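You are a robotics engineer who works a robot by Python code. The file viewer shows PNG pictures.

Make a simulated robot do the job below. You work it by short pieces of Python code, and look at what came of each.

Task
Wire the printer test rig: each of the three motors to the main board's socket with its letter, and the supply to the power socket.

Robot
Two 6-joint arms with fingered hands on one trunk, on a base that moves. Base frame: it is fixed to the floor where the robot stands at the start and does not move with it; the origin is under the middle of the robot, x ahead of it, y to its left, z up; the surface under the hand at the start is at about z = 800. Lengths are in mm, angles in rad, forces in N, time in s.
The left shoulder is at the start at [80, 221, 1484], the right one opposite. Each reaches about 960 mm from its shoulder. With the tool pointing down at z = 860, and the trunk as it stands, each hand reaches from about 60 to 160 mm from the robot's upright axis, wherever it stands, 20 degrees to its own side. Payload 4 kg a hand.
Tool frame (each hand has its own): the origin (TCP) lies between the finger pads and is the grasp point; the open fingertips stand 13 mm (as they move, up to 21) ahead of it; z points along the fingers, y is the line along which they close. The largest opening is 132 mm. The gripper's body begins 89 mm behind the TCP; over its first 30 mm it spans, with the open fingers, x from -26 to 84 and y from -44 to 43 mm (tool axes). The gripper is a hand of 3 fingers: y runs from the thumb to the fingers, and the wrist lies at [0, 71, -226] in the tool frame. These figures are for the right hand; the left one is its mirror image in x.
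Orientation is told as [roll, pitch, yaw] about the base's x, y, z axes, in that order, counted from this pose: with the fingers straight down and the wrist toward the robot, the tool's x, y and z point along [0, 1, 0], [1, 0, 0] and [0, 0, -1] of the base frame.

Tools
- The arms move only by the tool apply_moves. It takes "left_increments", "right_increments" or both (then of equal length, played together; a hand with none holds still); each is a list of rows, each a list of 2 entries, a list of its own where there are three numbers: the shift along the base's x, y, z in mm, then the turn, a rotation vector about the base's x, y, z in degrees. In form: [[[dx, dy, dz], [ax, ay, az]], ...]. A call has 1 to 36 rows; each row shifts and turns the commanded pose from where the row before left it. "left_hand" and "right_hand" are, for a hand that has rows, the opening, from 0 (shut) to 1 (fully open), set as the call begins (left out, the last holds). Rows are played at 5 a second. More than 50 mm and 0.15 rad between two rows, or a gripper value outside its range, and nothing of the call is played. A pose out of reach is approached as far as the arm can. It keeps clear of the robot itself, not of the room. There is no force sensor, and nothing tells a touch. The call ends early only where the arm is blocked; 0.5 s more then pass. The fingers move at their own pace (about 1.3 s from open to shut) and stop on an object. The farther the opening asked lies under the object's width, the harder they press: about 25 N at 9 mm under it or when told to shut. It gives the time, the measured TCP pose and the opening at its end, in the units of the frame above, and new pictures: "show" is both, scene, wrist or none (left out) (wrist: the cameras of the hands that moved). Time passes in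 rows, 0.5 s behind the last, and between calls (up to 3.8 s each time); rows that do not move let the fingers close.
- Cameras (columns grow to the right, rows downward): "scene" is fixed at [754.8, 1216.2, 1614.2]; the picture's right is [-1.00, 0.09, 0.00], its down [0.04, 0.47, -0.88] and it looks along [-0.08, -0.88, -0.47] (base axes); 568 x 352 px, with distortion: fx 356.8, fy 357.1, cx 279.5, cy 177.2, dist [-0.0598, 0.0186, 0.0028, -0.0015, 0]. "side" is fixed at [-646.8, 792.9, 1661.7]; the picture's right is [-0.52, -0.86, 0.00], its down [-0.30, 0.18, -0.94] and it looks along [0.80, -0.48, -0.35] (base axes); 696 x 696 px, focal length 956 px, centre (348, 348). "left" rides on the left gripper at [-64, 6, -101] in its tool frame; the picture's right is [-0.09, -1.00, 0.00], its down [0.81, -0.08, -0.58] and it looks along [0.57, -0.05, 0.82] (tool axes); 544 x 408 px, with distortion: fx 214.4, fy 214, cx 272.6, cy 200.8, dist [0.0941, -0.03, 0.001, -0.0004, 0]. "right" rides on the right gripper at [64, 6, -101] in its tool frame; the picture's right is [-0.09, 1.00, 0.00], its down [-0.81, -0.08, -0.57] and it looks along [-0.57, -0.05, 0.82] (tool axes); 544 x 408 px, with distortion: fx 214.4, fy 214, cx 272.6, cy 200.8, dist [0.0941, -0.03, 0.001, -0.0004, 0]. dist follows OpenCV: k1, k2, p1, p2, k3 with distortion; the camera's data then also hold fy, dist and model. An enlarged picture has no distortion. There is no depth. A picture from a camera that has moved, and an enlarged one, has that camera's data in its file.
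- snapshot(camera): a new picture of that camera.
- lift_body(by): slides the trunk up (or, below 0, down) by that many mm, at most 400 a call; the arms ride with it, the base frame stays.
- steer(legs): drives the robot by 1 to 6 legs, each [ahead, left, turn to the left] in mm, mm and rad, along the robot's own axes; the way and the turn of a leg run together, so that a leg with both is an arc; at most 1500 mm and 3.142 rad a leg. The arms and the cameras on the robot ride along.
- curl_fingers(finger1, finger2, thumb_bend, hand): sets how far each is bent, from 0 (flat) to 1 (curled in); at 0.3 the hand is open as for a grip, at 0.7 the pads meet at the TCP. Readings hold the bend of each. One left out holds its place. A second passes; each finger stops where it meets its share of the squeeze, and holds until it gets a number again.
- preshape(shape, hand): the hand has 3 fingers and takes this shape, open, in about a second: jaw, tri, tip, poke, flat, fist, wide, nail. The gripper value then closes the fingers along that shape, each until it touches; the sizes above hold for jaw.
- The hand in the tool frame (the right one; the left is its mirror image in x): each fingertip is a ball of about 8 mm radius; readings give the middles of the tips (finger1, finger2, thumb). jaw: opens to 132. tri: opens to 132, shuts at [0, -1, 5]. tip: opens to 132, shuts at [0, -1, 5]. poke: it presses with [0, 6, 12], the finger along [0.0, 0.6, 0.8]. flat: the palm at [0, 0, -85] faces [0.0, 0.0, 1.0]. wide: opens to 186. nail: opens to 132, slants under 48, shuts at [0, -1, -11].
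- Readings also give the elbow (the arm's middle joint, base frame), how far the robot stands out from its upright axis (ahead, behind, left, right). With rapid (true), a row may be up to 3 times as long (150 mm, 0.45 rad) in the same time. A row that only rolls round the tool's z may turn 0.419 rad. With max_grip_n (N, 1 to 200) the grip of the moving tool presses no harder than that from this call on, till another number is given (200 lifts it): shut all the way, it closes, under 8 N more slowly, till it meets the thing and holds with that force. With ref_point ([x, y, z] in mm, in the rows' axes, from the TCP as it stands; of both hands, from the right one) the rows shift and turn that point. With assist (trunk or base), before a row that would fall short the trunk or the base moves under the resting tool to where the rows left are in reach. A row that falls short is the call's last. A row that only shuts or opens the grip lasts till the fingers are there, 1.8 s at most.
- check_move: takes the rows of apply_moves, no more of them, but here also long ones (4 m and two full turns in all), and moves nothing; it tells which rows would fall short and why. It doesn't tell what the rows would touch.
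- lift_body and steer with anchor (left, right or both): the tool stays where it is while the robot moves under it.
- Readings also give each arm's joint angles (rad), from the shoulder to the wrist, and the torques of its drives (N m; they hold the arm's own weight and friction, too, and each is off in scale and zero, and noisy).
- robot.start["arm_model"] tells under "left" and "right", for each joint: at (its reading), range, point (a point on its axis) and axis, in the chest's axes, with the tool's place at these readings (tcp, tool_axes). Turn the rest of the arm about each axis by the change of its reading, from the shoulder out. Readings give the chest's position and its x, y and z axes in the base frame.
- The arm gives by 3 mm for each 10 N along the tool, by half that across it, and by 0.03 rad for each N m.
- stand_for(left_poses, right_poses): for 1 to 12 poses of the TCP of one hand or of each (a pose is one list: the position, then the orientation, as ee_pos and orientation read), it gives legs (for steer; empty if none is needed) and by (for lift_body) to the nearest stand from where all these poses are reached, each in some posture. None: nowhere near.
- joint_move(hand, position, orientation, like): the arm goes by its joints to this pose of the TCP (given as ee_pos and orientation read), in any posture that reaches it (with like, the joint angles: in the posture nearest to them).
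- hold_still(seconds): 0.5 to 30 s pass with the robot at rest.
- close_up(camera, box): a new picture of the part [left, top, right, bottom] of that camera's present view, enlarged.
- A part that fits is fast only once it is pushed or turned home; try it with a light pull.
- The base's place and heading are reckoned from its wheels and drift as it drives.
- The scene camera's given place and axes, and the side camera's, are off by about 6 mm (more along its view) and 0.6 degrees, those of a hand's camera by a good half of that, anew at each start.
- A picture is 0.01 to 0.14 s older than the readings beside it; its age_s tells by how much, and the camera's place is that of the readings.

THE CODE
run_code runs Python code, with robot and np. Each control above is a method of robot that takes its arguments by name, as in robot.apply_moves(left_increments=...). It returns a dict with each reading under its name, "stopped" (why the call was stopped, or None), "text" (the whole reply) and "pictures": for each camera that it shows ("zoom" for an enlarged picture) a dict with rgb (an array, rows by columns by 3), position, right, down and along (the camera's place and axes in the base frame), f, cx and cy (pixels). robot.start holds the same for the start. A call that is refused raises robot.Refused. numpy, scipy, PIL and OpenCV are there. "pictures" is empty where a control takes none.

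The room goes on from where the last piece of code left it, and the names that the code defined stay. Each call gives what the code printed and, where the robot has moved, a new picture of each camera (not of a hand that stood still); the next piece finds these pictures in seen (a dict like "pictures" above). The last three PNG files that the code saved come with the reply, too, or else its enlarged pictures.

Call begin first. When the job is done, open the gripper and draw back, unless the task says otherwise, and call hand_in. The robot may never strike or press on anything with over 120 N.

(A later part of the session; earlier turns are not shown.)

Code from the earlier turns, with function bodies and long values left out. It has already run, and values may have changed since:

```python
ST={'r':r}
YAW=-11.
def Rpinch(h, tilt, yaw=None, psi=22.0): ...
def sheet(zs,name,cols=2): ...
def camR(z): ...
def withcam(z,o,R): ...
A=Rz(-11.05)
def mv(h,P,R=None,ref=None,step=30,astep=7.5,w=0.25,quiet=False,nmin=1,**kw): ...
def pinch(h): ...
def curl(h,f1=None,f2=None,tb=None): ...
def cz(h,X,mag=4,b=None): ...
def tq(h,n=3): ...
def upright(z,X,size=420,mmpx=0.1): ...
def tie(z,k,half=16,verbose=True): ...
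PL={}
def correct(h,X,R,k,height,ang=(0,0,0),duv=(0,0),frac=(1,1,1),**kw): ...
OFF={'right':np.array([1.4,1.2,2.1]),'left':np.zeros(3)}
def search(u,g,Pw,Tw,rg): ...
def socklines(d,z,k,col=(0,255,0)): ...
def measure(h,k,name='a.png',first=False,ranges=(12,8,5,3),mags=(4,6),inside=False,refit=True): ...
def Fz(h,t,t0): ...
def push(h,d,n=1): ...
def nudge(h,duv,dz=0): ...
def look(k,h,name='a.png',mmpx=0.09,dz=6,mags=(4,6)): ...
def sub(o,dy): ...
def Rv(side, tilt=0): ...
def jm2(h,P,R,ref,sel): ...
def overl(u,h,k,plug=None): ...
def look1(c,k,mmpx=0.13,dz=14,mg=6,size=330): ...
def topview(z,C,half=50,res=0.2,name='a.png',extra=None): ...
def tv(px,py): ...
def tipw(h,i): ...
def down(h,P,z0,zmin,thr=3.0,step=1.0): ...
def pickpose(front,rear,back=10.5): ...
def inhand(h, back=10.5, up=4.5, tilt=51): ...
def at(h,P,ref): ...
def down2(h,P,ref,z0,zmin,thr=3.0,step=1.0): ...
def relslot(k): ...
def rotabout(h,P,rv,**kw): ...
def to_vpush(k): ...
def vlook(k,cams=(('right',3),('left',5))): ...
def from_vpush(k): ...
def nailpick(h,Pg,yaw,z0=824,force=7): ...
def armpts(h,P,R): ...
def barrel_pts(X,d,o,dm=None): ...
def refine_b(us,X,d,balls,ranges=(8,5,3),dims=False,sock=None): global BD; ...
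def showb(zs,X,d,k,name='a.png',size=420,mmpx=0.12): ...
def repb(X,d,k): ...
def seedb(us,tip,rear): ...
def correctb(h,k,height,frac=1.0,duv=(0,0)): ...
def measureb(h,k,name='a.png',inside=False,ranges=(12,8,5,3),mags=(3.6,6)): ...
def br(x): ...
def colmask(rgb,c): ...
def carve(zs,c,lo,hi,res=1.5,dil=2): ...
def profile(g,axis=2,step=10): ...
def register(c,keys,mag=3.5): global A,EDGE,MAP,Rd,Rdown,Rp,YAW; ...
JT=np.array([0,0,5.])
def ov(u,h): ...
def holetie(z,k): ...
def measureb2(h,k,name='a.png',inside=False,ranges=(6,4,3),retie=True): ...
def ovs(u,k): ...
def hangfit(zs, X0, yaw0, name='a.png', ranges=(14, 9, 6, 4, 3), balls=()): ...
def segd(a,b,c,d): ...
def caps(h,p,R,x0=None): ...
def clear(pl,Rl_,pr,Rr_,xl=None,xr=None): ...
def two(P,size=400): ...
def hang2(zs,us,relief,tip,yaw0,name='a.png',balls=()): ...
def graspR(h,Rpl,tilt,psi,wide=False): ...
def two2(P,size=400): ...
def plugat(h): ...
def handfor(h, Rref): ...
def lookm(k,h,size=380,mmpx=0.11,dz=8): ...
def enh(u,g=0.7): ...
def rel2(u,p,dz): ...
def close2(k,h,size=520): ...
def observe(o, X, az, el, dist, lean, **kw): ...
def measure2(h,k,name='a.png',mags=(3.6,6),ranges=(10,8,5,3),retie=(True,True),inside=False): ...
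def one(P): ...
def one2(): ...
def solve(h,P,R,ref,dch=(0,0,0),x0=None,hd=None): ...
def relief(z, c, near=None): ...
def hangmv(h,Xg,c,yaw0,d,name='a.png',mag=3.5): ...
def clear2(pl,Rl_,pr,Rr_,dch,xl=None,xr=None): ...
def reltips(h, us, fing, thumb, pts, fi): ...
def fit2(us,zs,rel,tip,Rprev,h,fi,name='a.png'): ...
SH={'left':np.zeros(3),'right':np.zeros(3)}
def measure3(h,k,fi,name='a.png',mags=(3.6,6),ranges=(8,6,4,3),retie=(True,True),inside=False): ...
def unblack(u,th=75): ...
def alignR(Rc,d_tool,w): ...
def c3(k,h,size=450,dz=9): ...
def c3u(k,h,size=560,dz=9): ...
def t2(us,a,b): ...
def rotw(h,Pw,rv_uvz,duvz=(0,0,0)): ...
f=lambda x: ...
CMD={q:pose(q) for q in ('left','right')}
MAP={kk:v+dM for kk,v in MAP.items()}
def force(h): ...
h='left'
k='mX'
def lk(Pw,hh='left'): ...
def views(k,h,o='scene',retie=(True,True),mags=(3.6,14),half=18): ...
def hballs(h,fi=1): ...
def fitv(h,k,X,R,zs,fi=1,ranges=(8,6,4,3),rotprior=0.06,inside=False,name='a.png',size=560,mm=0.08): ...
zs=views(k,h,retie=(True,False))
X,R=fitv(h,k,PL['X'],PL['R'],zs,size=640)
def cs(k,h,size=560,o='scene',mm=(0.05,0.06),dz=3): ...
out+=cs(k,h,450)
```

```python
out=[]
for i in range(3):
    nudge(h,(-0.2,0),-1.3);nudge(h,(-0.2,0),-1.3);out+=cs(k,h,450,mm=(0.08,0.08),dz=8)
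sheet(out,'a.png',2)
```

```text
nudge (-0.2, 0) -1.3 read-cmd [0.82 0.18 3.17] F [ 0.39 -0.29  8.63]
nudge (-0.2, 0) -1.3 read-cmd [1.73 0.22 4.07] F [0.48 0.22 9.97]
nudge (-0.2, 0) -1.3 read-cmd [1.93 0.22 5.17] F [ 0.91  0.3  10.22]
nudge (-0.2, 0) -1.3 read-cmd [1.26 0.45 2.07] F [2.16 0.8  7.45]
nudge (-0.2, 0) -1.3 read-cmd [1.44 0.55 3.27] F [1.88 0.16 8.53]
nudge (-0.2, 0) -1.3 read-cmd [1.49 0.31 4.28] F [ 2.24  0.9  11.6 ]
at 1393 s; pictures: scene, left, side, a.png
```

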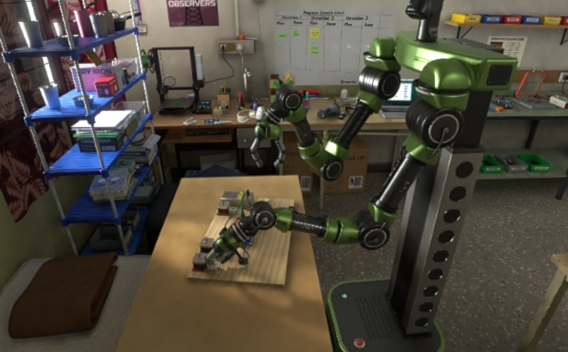

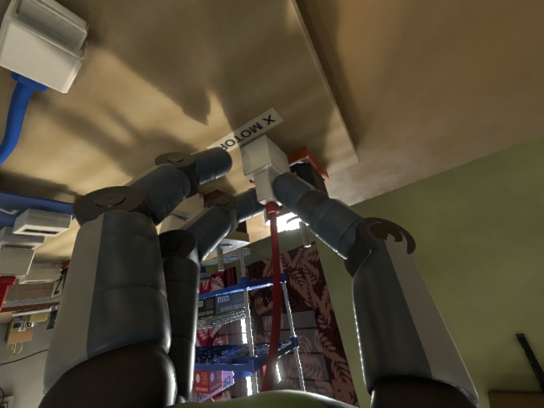

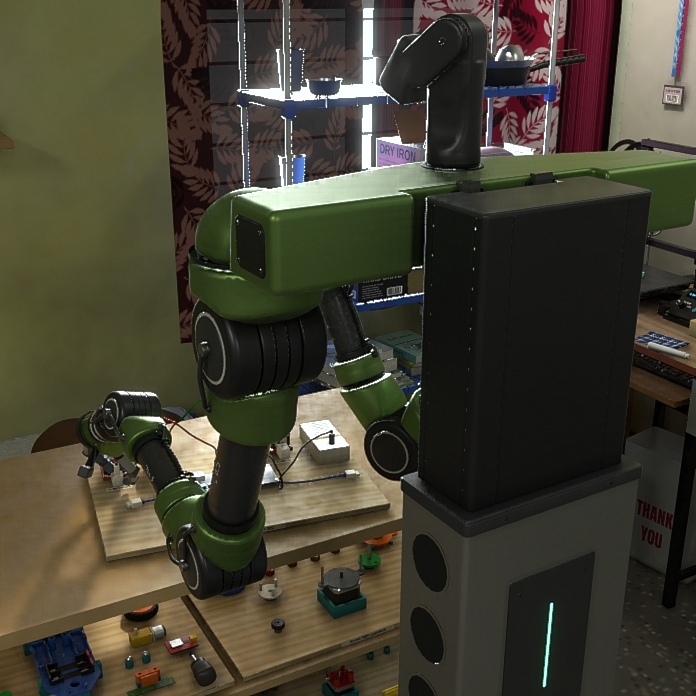

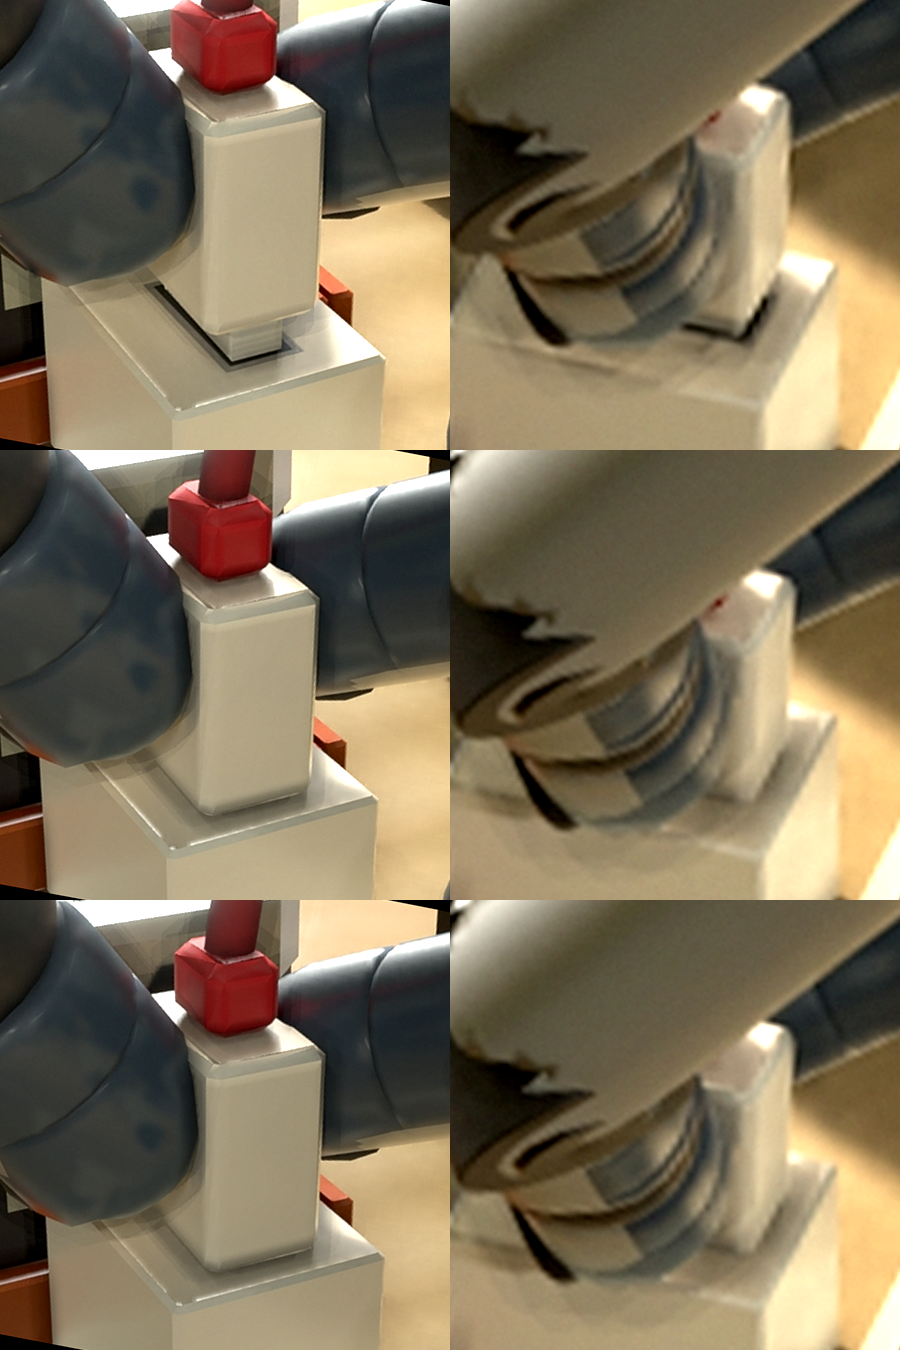

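```python
nudge(h,(0,0),-1.3);nudge(h,(0.5,0),3.5);nudge(h,(0.6,0),2.8)
curl(h,None,0.62,0.64);out=cs(k,h,450,mm=(0.08,0.08),dz=8)
mv(h,pinch(h)+A@[-22,0,14],step=7,quiet=True);mv(h,pinch(h)+A@[-45,0,15],step=15,quiet=True)
out+=cs(k,h,450,mm=(0.08,0.08),dz=8);sheet(out,'a.png',2)
sheet([cz('scene',np.array([800,230,900.]),3.5),cz('left',np.array([830,250,900.]),1.05)],'b.png')
```

```text
nudge (0, 0) -1.3 read-cmd [ 2.46 -1.53  6.8 ] F [ 3.39  0.05 12.94]
nudge (0.5, 0) 3.5 read-cmd [ 2.2  -1.68  3.46] F [3.73 1.12 8.06]
nudge (0.6, 0) 2.8 read-cmd [ 1.67 -1.58  0.96] F [ 3.01 -0.07  4.46]
left tips [[-11.8, 33.1, 5.2], [11.2, 22.3, 4.3], [0.0, -19.1, 4.2]] [0.55, 0.62, 0.64]
at 1399 s; pictures: scene, left, side, a.png, b.png
```

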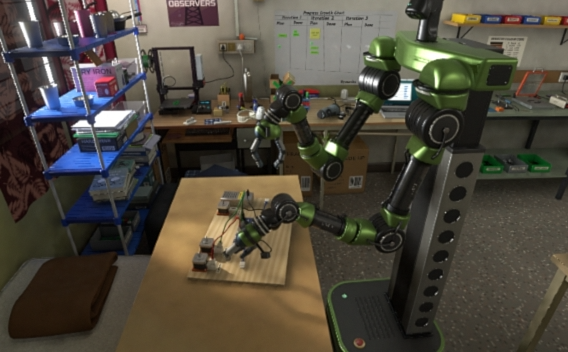

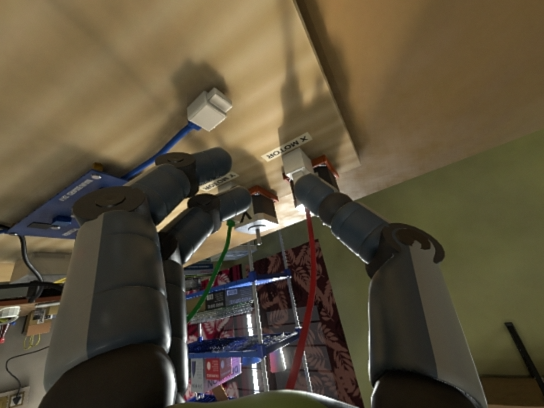

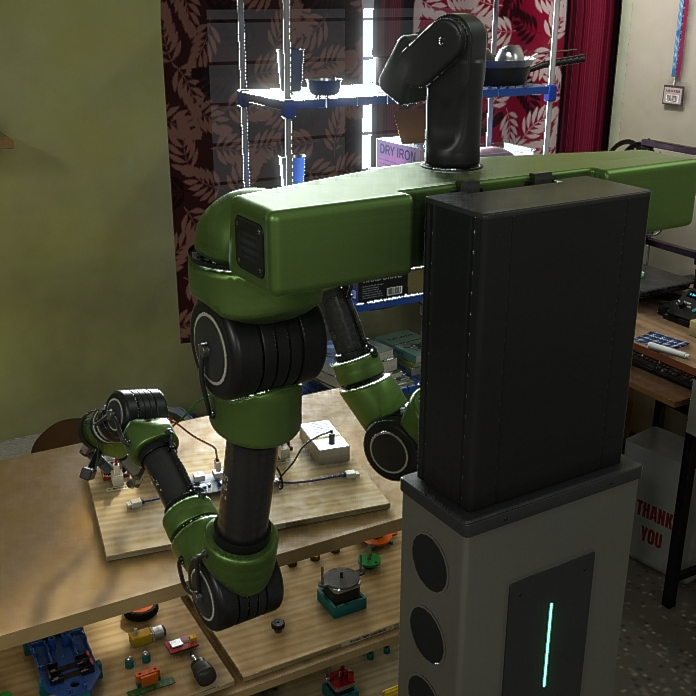

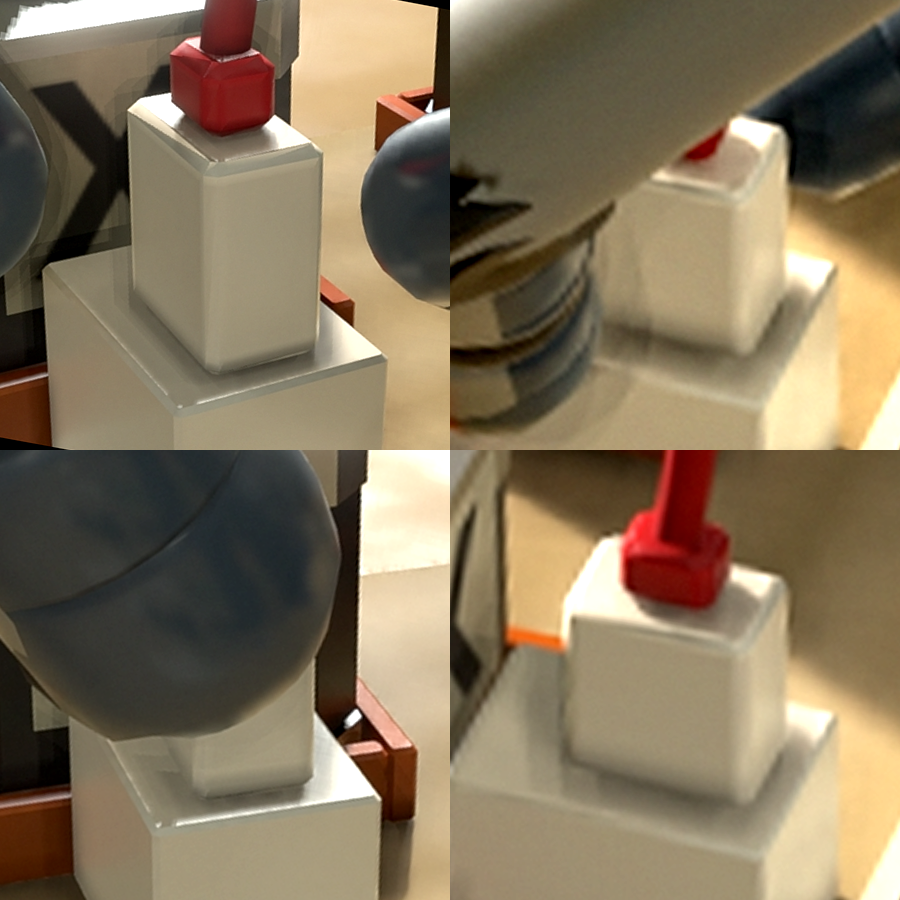

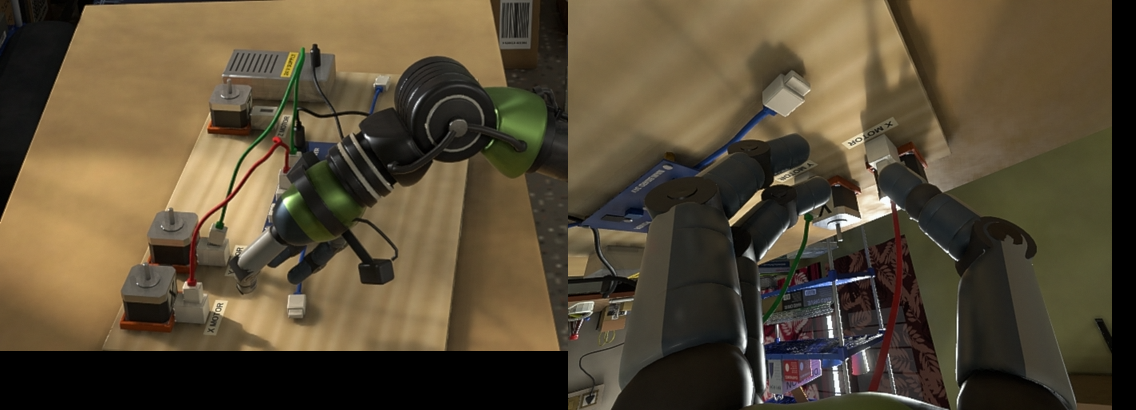

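```python
mv(h,pinch(h)+A@[-60,10,45],step=20,quiet=True)
po,Ro=observe('left',MAP['bX'],150,22,210,50);print(po,solve('left',po,Ro,np.zeros(3)))
mv(h,po,Ro,ref=[0,0,0],step=20)
zt=cz('left',MAP['bZ'],6);SH['left']=tie(zt,'bZ',half=24)['position']-zt['position']
out=[];Z={}
for kk in ('bX','bY','bP'):
    z=cz('left',MAP[kk]+[0,0,8]-SH['left'],6);z=withcam(z,z['position']+SH['left'],camR(z));Z[kk]=z;out.append(enh(upright(z,MAP[kk]+[0,0,8],560,0.07),0.9))
sheet(out,'a.png',3)
```

```text
[740.98 216.66 896.62] [-0.34 -0.08  2.12 -0.61 -1.17 -1.43]
left pinch [747.3  213.12 898.1 ] read-cmd [-0.58  0.74 -0.32] q [-0.351, -0.079, 0.0, 2.129, -0.625, -1.183, -1.431]
tie bZ 0.92 [-0.42 -3.68  1.67]
at 1402 s; pictures: scene, left, side, a.png
```

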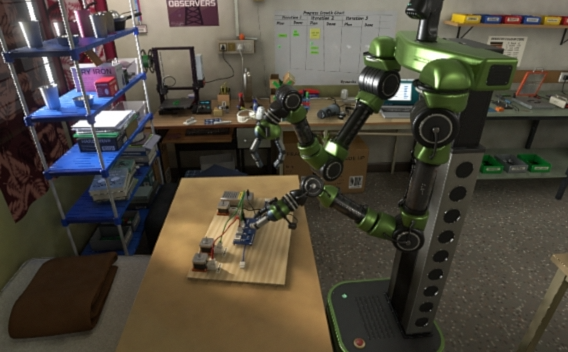

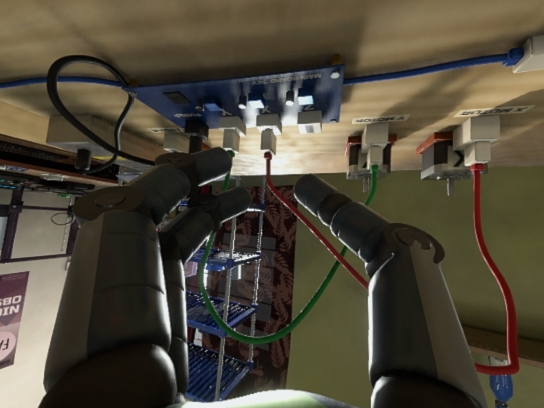

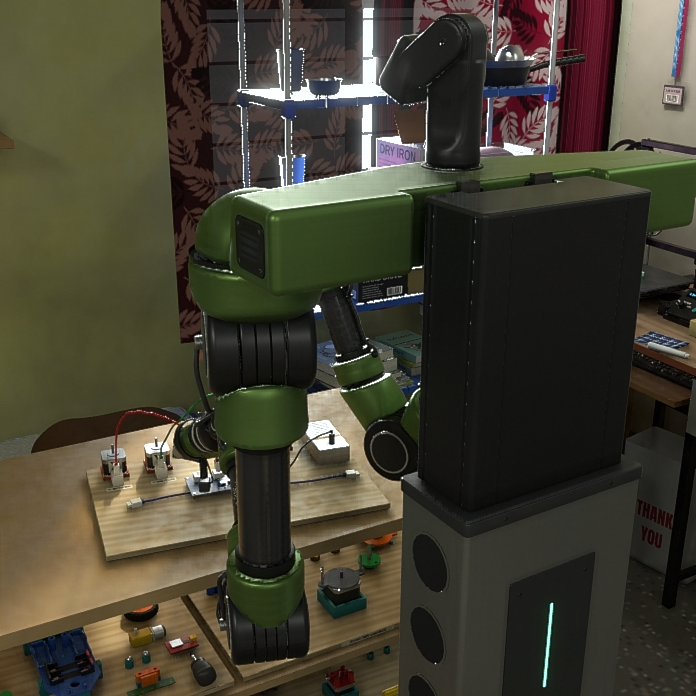

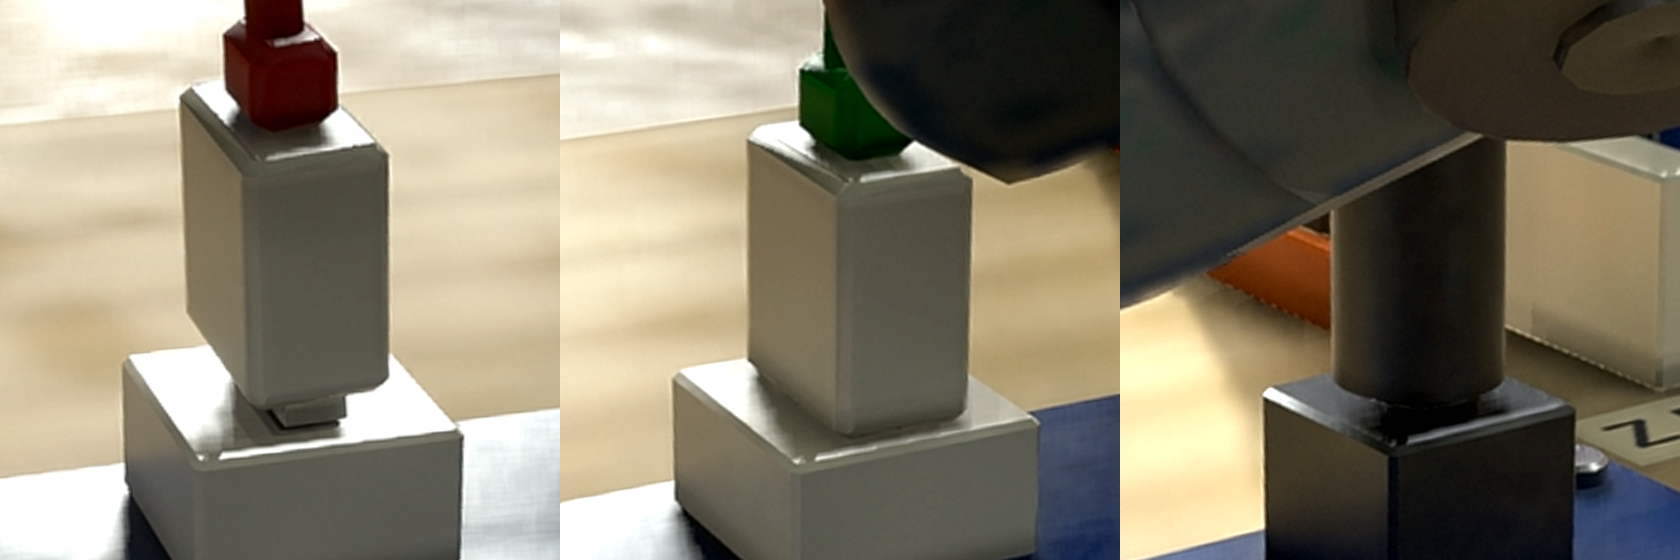

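```python
k='bX';h='left'
Rw=Rpinch('left',-23,YAW+90-4,30)
f_=np.array([12,10,4.5]);t_=np.array([0,-9.5,3.8]);mid=(f_+t_)/2
Rw=alignR(Rw,t_-f_,A[:,1]);OFF[h]=np.array([3,-2.5,0.])
Pg=MAP[k]+[0,0,17.3]
print(solve(h,Pg-OFF[h],Rw,mid),[A.T@(Rw@(np.array(t)-mid)) for t in ([-12,21,5],[12,17,5],[0,-17,4],[12,45,-22],[0,-45,-22])])
curl(h,0.62,0.648,0.657)
mv(h,Pg+A@[-55,5,30]-OFF[h],Rw,ref=mid,step=15,quiet=True)
mv(h,Pg+A@[-22,0,10]-OFF[h],Rw,ref=mid,step=8,quiet=True);robot.hold_still(seconds=0.5)
zt=cz('left',MAP['bZ'],6);SH['left']=tie(zt,'bZ',half=24)['position']-zt['position']
zt=cz('scene',MAP['bZ'],14);SH['scene']=tie(zt,'bZ',half=30)['position']-zt['position']
def lk2(Pw,hh='left',o='scene',mm=(0.13,0.16),name='a.png'):
    zs=[cz(hh,Pw-SH[hh],2.6),cz(o,Pw-SH[o],10 if o=='scene' else 4.5)];zs=[withcam(z,z['position']+SH[c],camR(z)) for z,c in zip(zs,(hh,o))]
    us=[upright(z,Pw,600,m) for z,m in zip(zs,mm)];sheet([ov(dict(u,rgb=enh(u)),hh) for u in us],name);return zs,us
zs,us=lk2(Pg+A@[-10,0,0])
```

```text
[-0.44  0.27  1.71 -0.74 -1.38 -1.82] [array([-23.89,  -8.26, -10.79]), array([ -3.25, -17.43,  -1.73]), array([ 3.77, 17.83,  1.17]), array([-27.59, -40.44,  18.05]), array([ 7.41, 42.46, 30.16])]
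left tips [[-11.9, 21.4, 5.0], [11.8, 17.4, 4.5], [-0.2, -16.5, 4.3]] [0.62, 0.64, 0.65]
  resync left [-30.63   8.79  18.83] [-0.12  0.2   0.09]
tie bZ 0.98 [ 0.48 -4.09  1.69]
tie bZ 0.98 [ 1.78  5.3  -6.79]
at 1406 s; pictures: scene, left, side, a.png
```

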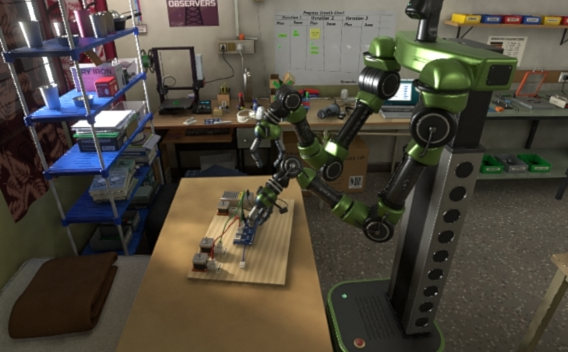

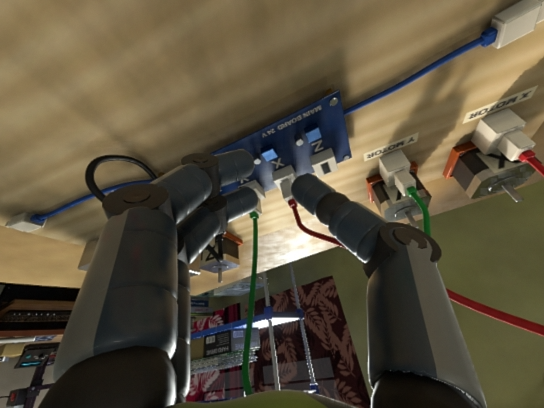

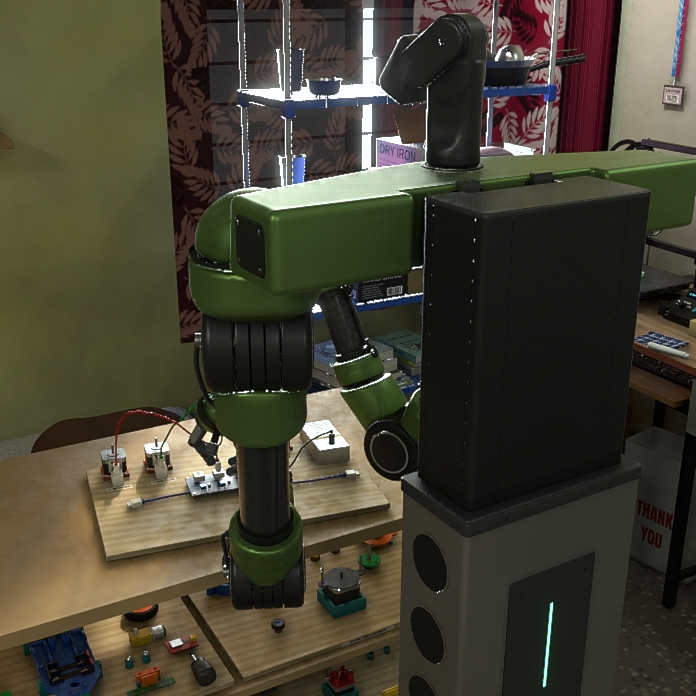

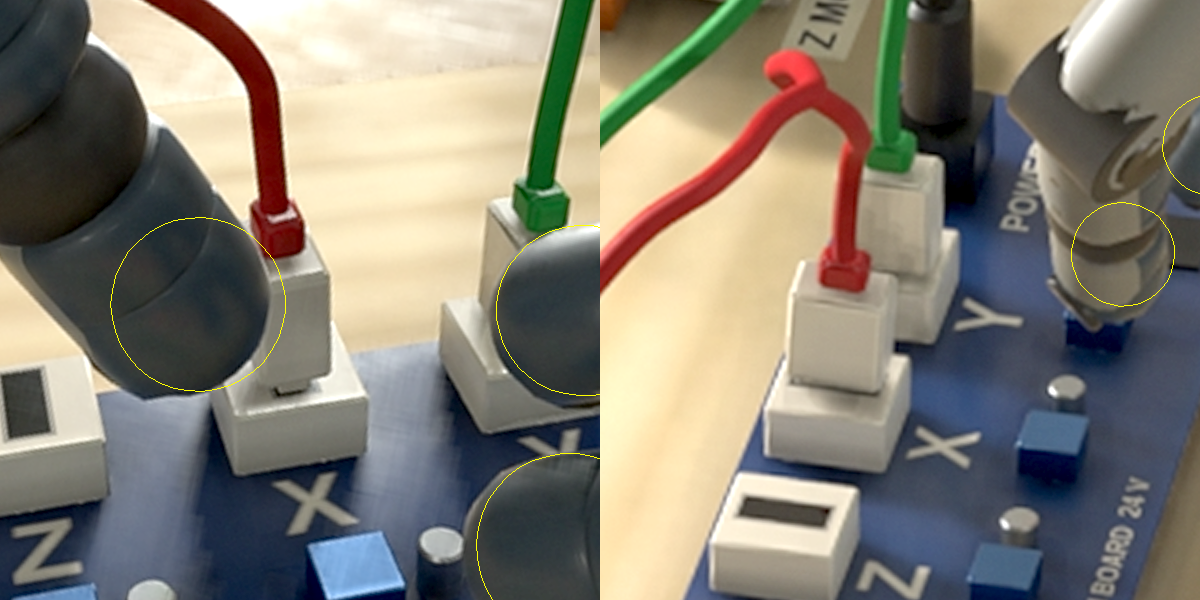

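```python
print(ST['r']['text'][:400]);print(clear(*CMD['left'],*CMD['right']),CMD['right'][0],ST['r']['left_joint angles'],ST['r']['right_joint angles'])
am=robot.start['arm_model']['left'];print([ (j.get('range')) for j in am['joints']] if 'joints' in am else am.keys())
```

```text
time_s: 1405.3
left_ee_pos: [742.6, 194.2, 880.5]
left_orientation: [0.36, 0.178, -2.289]
left_opening: 25.1
left_shape: fingers
left_bend: [0.62, 0.64, 0.65]
left_fingertips: [[-11.9, 21.4, 5.0], [11.8, 17.4, 4.5], [-0.2, -16.5, 4.3]]
left_joint angles: [-0.469, 0.162, 0.0, 1.955, -0.742, -1.499, -1.899]
left_joint torques: [-1.34, 11.76, -1.44, 3.98, -0.46, 0.6, -0.21]
left_elbow: [332.7, 310.5,
([(-8, 'wrist', 'fing'), (-5, 'fore', 'fing')], [-0.46, 0.17, 1.94, -0.74, -1.5, -1.89], [-0.43, 0.56, 2.15, -0.19, -2.0, -2.74]) [ 687.3  114.7 1070. ] [-0.469, 0.162, 0.0, 1.955, -0.742, -1.499, -1.899] [-0.429, 0.55, 0.0, 2.171, -0.195, -2.014, -2.747]
dict_keys(['at', 'range', 'point', 'axis', 'slides', 'tcp', 'tool_axes'])
at 1406 s; pictures: none, as the robot has not moved
```

```python
Rr_=Rpinch('right',-25,-10,0);print(solve('right',[720,-140,1030],Rr_,JT),solve('right',[700,60,1065],Rpinch('right',-14,-6,0),JT))
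mv('right',[705,50,1062],Rpinch('right',-16,-6,0),ref=JT,step=12)
mv('right',[720,-140,1030],Rr_,ref=JT,step=25)
OFF[h]=np.array([4.2,-2,0.])
print(clear(Pg-Rw@mid,Rw,*CMD['right'])[0])
mv(h,Pg+A@[-20,0,8]-OFF[h],Rw,ref=mid,step=8);robot.hold_still(seconds=0.5)
zt=cz('left',MAP['bZ'],6);SH['left']=tie(zt,'bZ',half=24)['position']-zt['position']
zs,us=lk2(Pg+A@[-10,0,0])
```

```text
[ 0.32  0.45  2.11  0.45 -1.84 -2.86] [-0.26  0.53  2.19 -0.06 -1.99 -2.74]
right pinch [ 703.53   43.89 1060.36] read-cmd [-3.46 -1.13 -1.11] q [-0.218, 0.508, 0.0, 2.22, 0.002, -1.977, -2.728]
right pinch [ 719.09 -145.49 1027.23] read-cmd [ 0.27 -0.02 -2.03] q [0.326, 0.442, 0.0, 2.129, 0.452, -1.845, -2.854]
[(223, 'wrist', 'fing'), (224, 'wrist', 'tip')]
left pinch [780.11 180.43 857.31] read-cmd [ 1.51  1.58 -0.47] q [-0.456, 0.218, 0.0, 1.813, -0.744, -1.422, -1.847]
tie bZ 0.98 [-0.1  -4.22  0.83]
at 1413 s; pictures: scene, right, left, side, a.png
```

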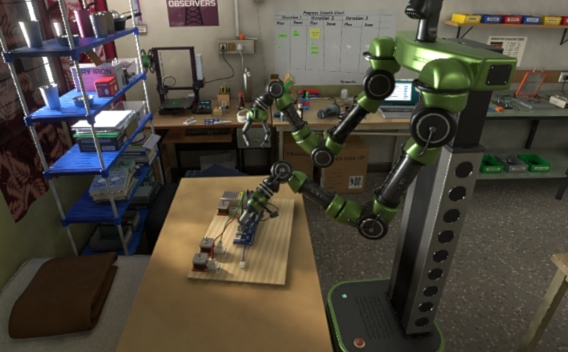

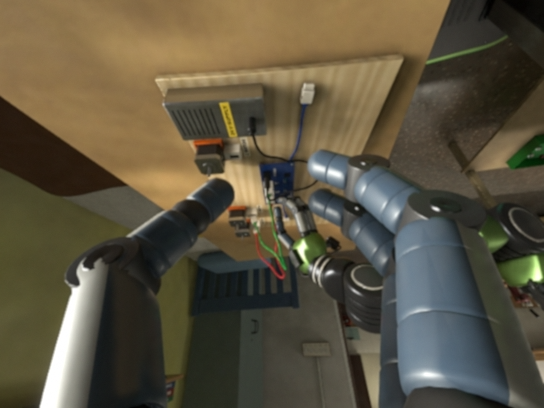

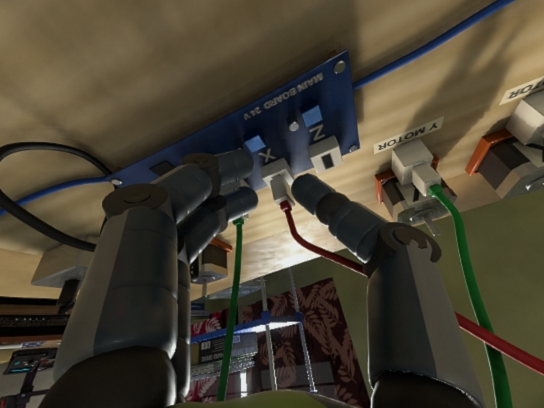

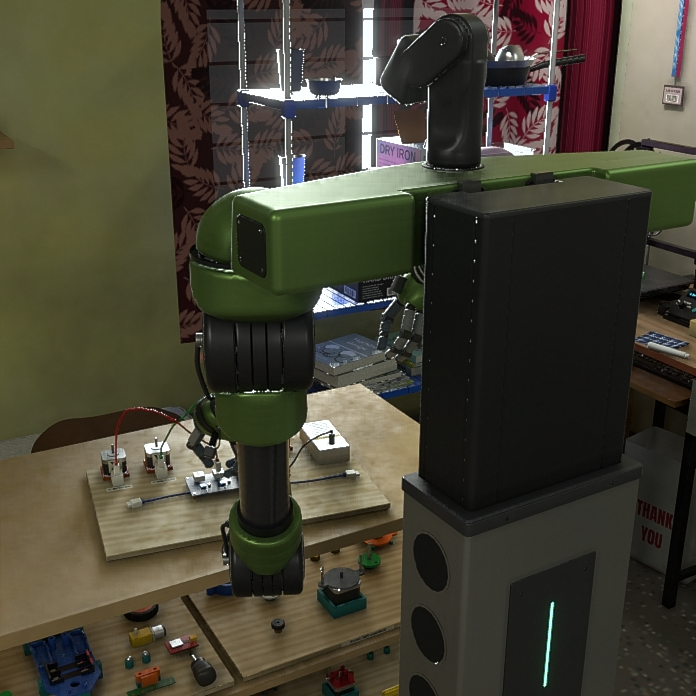

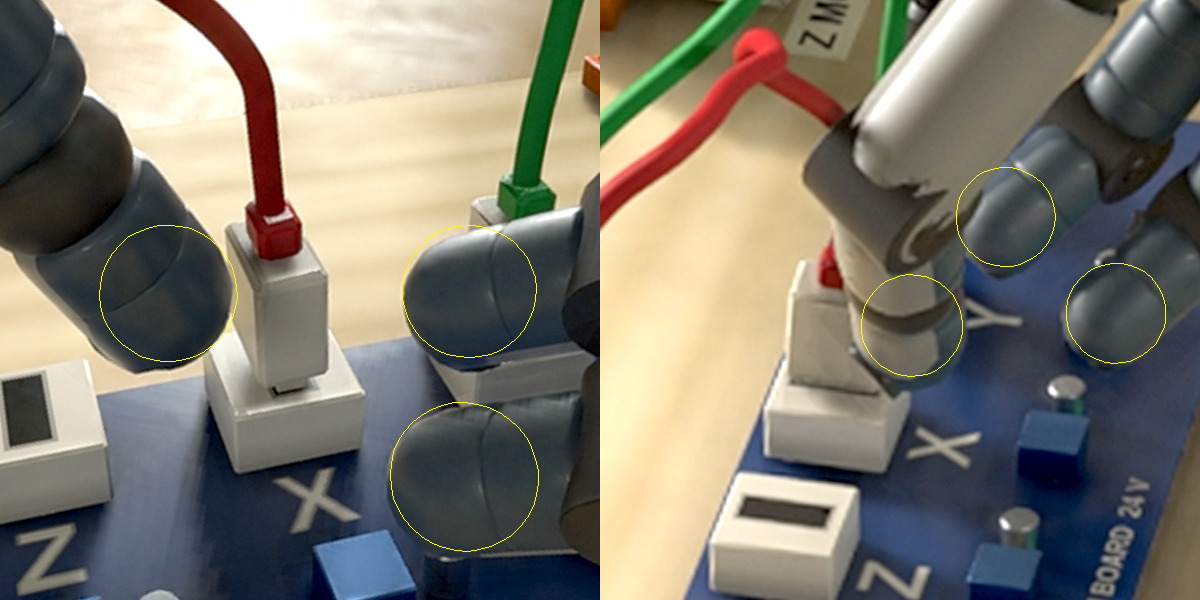

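```python
OFF[h]=np.array([4.4,-1.8,-1.0])
curl(h,0.62,0.665,0.67)
mv(h,Pg+A@[-8,0,1.5]-OFF[h],Rw,ref=mid,step=4,quiet=True);PL['t0']=tq(h,2)
mv(h,Pg-OFF[h],Rw,ref=mid,step=3,w=0);print(force(h))
zs,us=lk2(Pg+A@[-3,0,-3],mm=(0.1,0.13))
```

```text
left tips [[-11.9, 21.4, 5.0], [12.3, 15.1, 5.7], [-0.1, -14.7, 4.0]] [0.62, 0.66, 0.66]
left pinch [799.16 175.96 850.43] read-cmd [-0.31  1.15  0.03] q [-0.445, 0.258, 0.0, 1.735, -0.744, -1.389, -1.826]
[ 0.18  0.02 -0.21]
at 1419 s; pictures: scene, left, side, a.png
```

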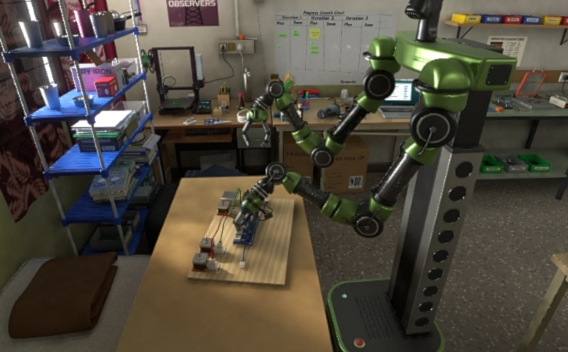

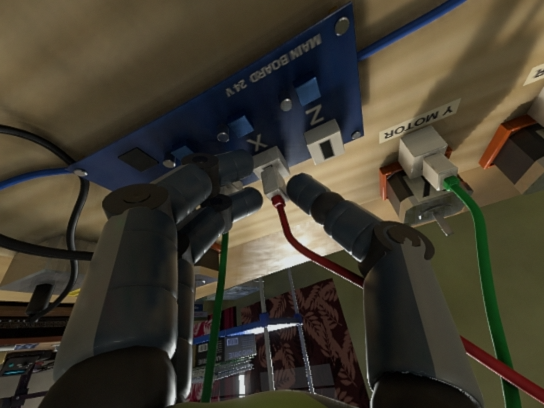

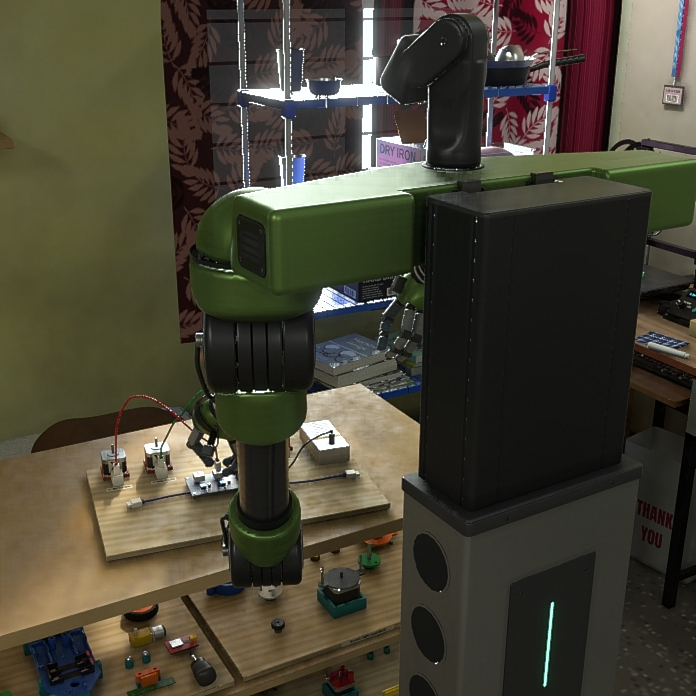

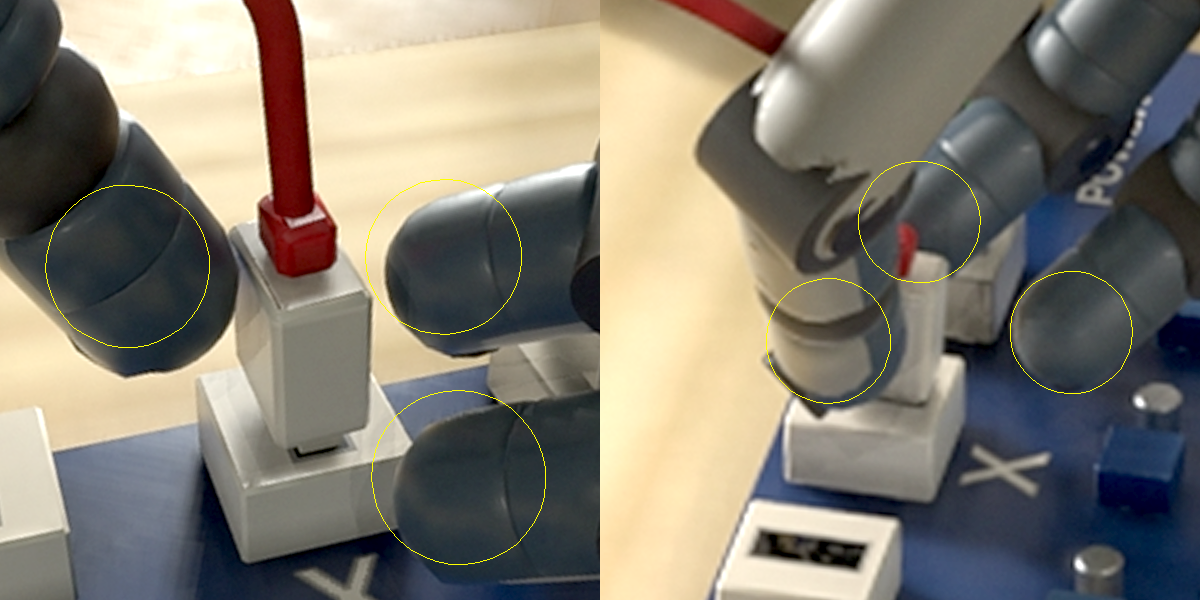

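```python
nudge(h,(0,0.5),0)
curl(h,None,0.682,0.686);curl(h,None,0.745,0.716)
print(force(h));sheet(cs(k,h,500,mm=(0.08,0.1),dz=11),'a.png')
```

```text
nudge (0, 0.5) 0 read-cmd [ 1.21 -0.53 -0.85] F [-0.86 -0.38  1.07]
left tips [[-11.9, 21.4, 5.0], [11.9, 11.7, 4.5], [-0.2, -13.4, 3.5]] [0.62, 0.68, 0.67]
left tips [[-11.9, 21.4, 5.0], [11.8, 10.2, 3.7], [0.0, -7.3, 1.6]] [0.62, 0.69, 0.71]
[ 2.13  1.1  -0.98]
at 1422 s; pictures: scene, left, side, a.png
```

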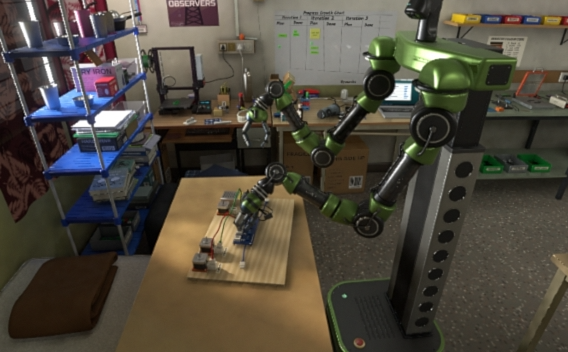

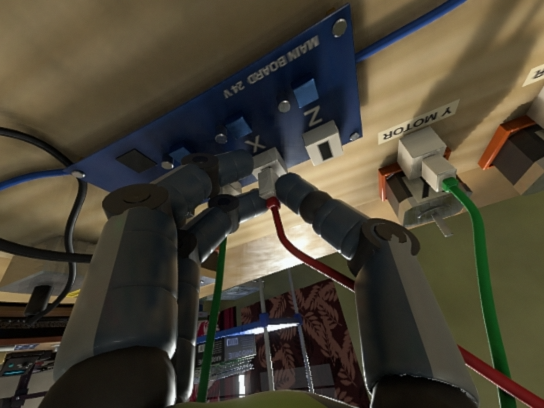

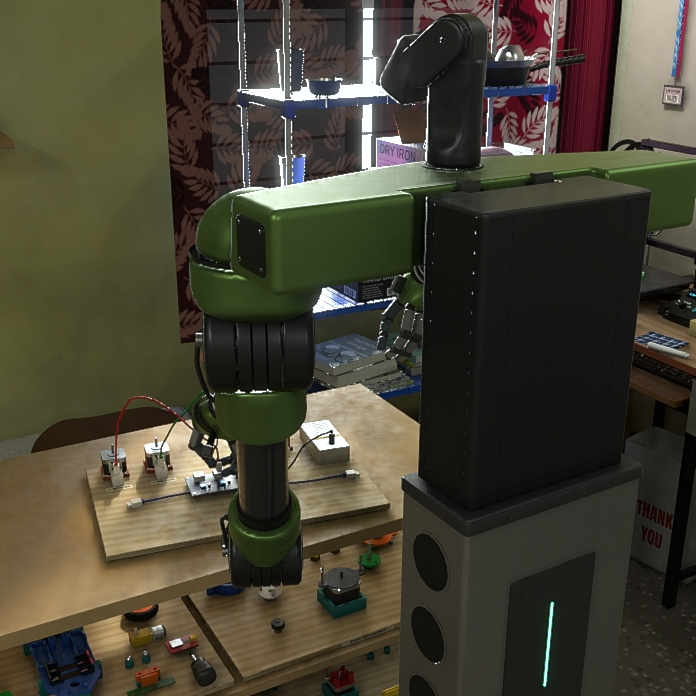

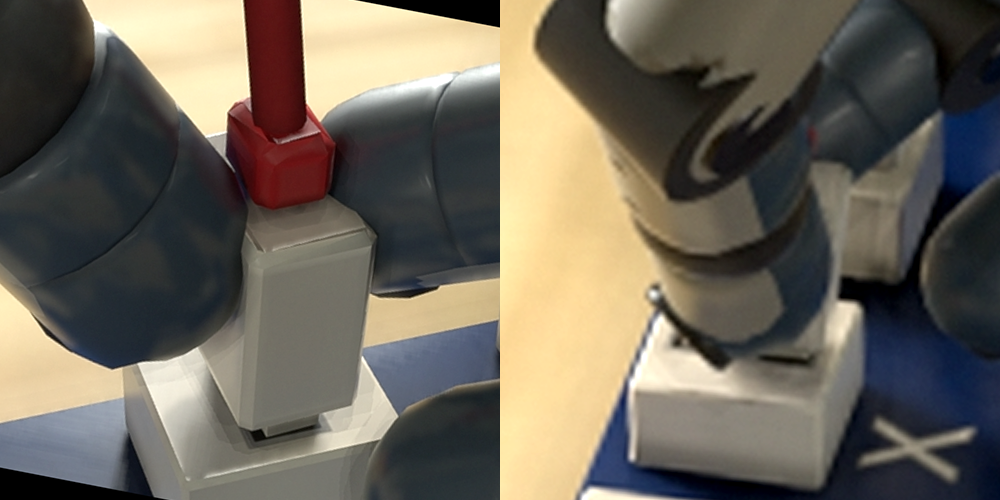

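```python
out=[]
nudge(h,(0.6,0.4),-1.5)
for i in range(3):
    nudge(h,(0,0),-1.5);nudge(h,(-0.1,0),-1.5);out+=cs(k,h,450,mm=(0.08,0.1),dz=9)
sheet(out,'a.png',2)
```

```text
nudge (0.6, 0.4) -1.5 read-cmd [1.05 1.5  1.16] F [-0.57 -0.3   2.45]
nudge (0, 0) -1.5 read-cmd [1.46 1.48 2.56] F [0.35 0.64 2.75]
nudge (-0.1, 0) -1.5 read-cmd [1.2  1.31 3.69] F [ 1.57 -0.03  5.5 ]
nudge (0, 0) -1.5 read-cmd [0.2 0.7 3.7] F [ 0.11 -0.18  7.8 ]
nudge (-0.1, 0) -1.5 read-cmd [0.88 0.41 4.71] F [0.63 0.79 9.07]
nudge (0, 0) -1.5 read-cmd [0.41 0.72 6.13] F [ 0.37  0.27 10.32]
nudge (-0.1, 0) -1.5 read-cmd [ 0.39 -0.22  5.23] F [ 0.91  0.34 10.52]
at 1426 s; pictures: scene, left, side, a.png
```

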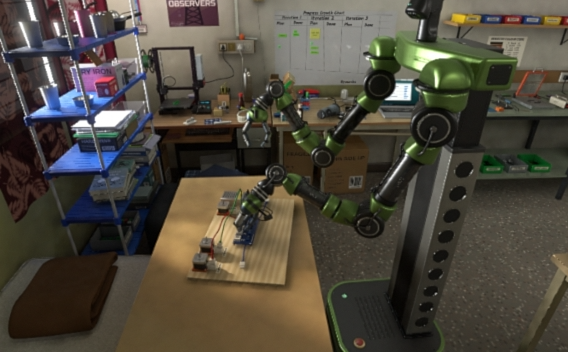

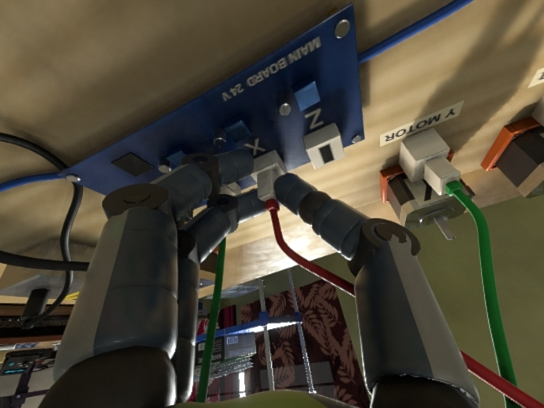

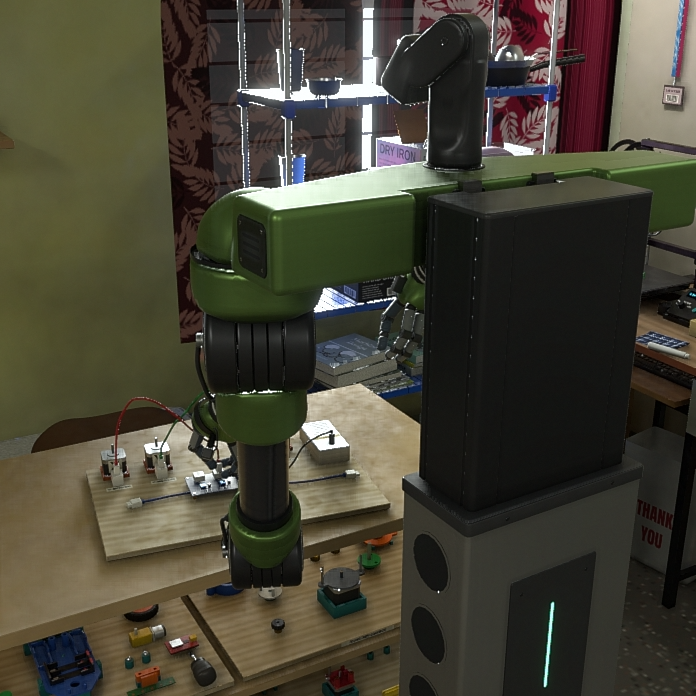

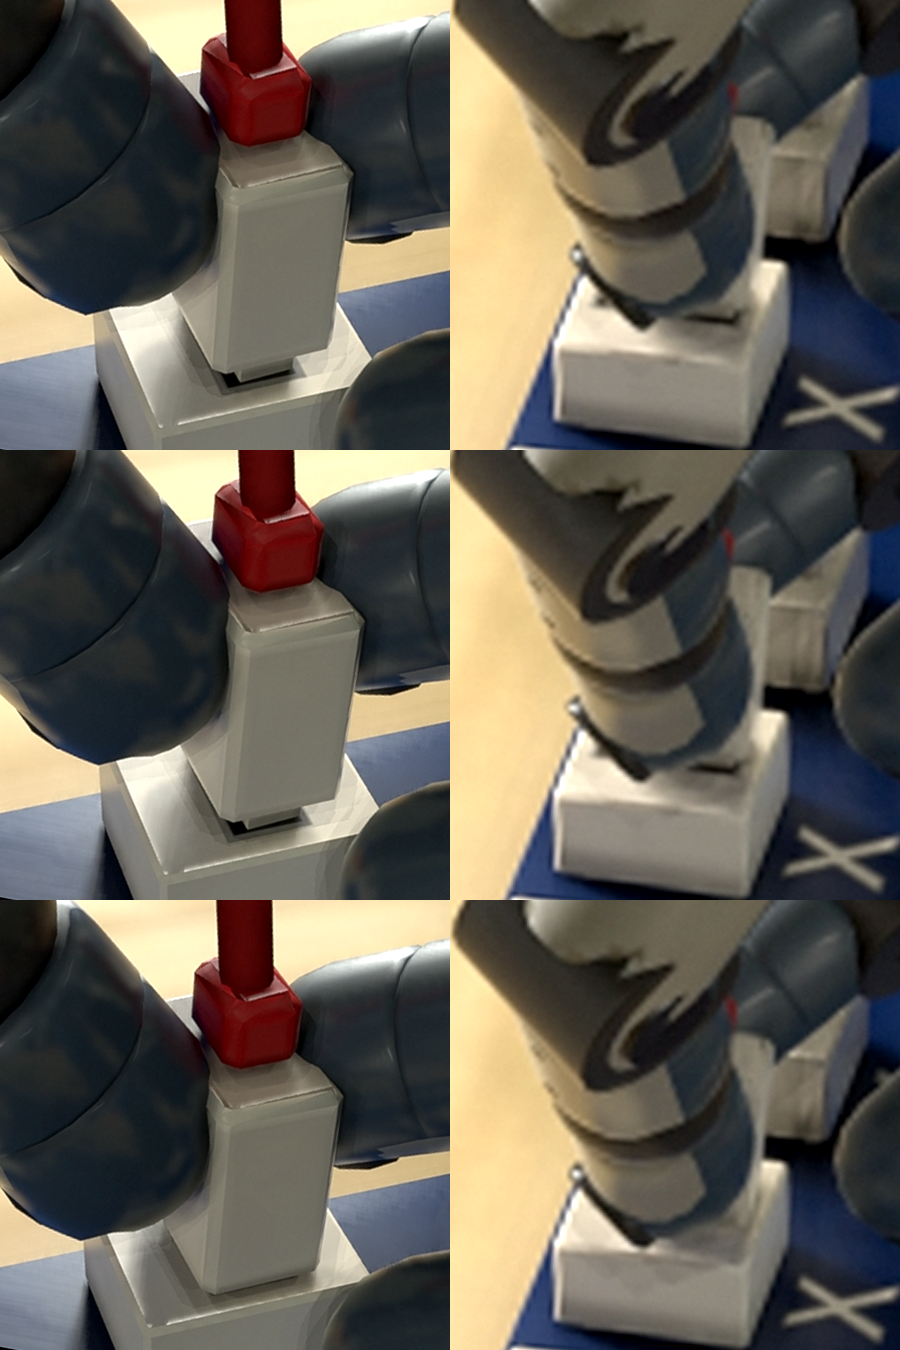

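```python
nudge(h,(0.2,0.5),-1.5);nudge(h,(0,0.3),-1.5);out=cs(k,h,450,mm=(0.08,0.1),dz=9)
nudge(h,(0,0),4);nudge(h,(0,0),3.8)
curl(h,None,0.655,0.662);out+=cs(k,h,450,mm=(0.08,0.1),dz=9)
mv(h,pinch(h)+A@[-22,0,12],step=6,quiet=True);mv(h,pinch(h)+A@[-40,5,25],step=15,quiet=True)
po,Ro=observe('left',MAP['bX'],150,20,200,53);mv(h,po,Ro,ref=[0,0,0],step=20,quiet=True)
zt=cz('left',MAP['bZ'],6);SH['left']=tie(zt,'bZ',half=24)['position']-zt['position']
sheet(out,'a.png',2)
def insp(keys,c='left',name='b.png',mm=0.07,size=520):
    out=[]
    for kk in keys:
        z=cz(c,MAP[kk]+[0,0,8]-SH[c],6);z=withcam(z,z['position']+SH[c],camR(z));Z[kk]=z;out.append(enh(upright(z,MAP[kk]+[0,0,8],size,mm),0.9))
    sheet(out,name,len(keys))
insp(('bX','bY','bP'))
```

```text
nudge (0.2, 0.5) -1.5 read-cmd [ 1.08 -0.14  5.01] F [-1.24 -4.36  8.05]
nudge (0, 0.3) -1.5 read-cmd [ 1.39 -1.51  4.91] F [ 0.51 -5.3   8.29]
nudge (0, 0) 4 read-cmd [ 0.18 -0.51  2.89] F [-0.36 -3.13  3.09]
nudge (0, 0) 3.8 read-cmd [ 0.17 -0.   -0.32] F [ 3.09 -1.66 -0.72]
left tips [[-12.1, 20.9, 5.0], [12.7, 15.7, 4.2], [0.0, -15.9, 2.8]] [0.62, 0.65, 0.66]
tie bZ 0.92 [-0.31 -3.39  1.89]
at 1434 s; pictures: scene, left, side, a.png, b.png
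```

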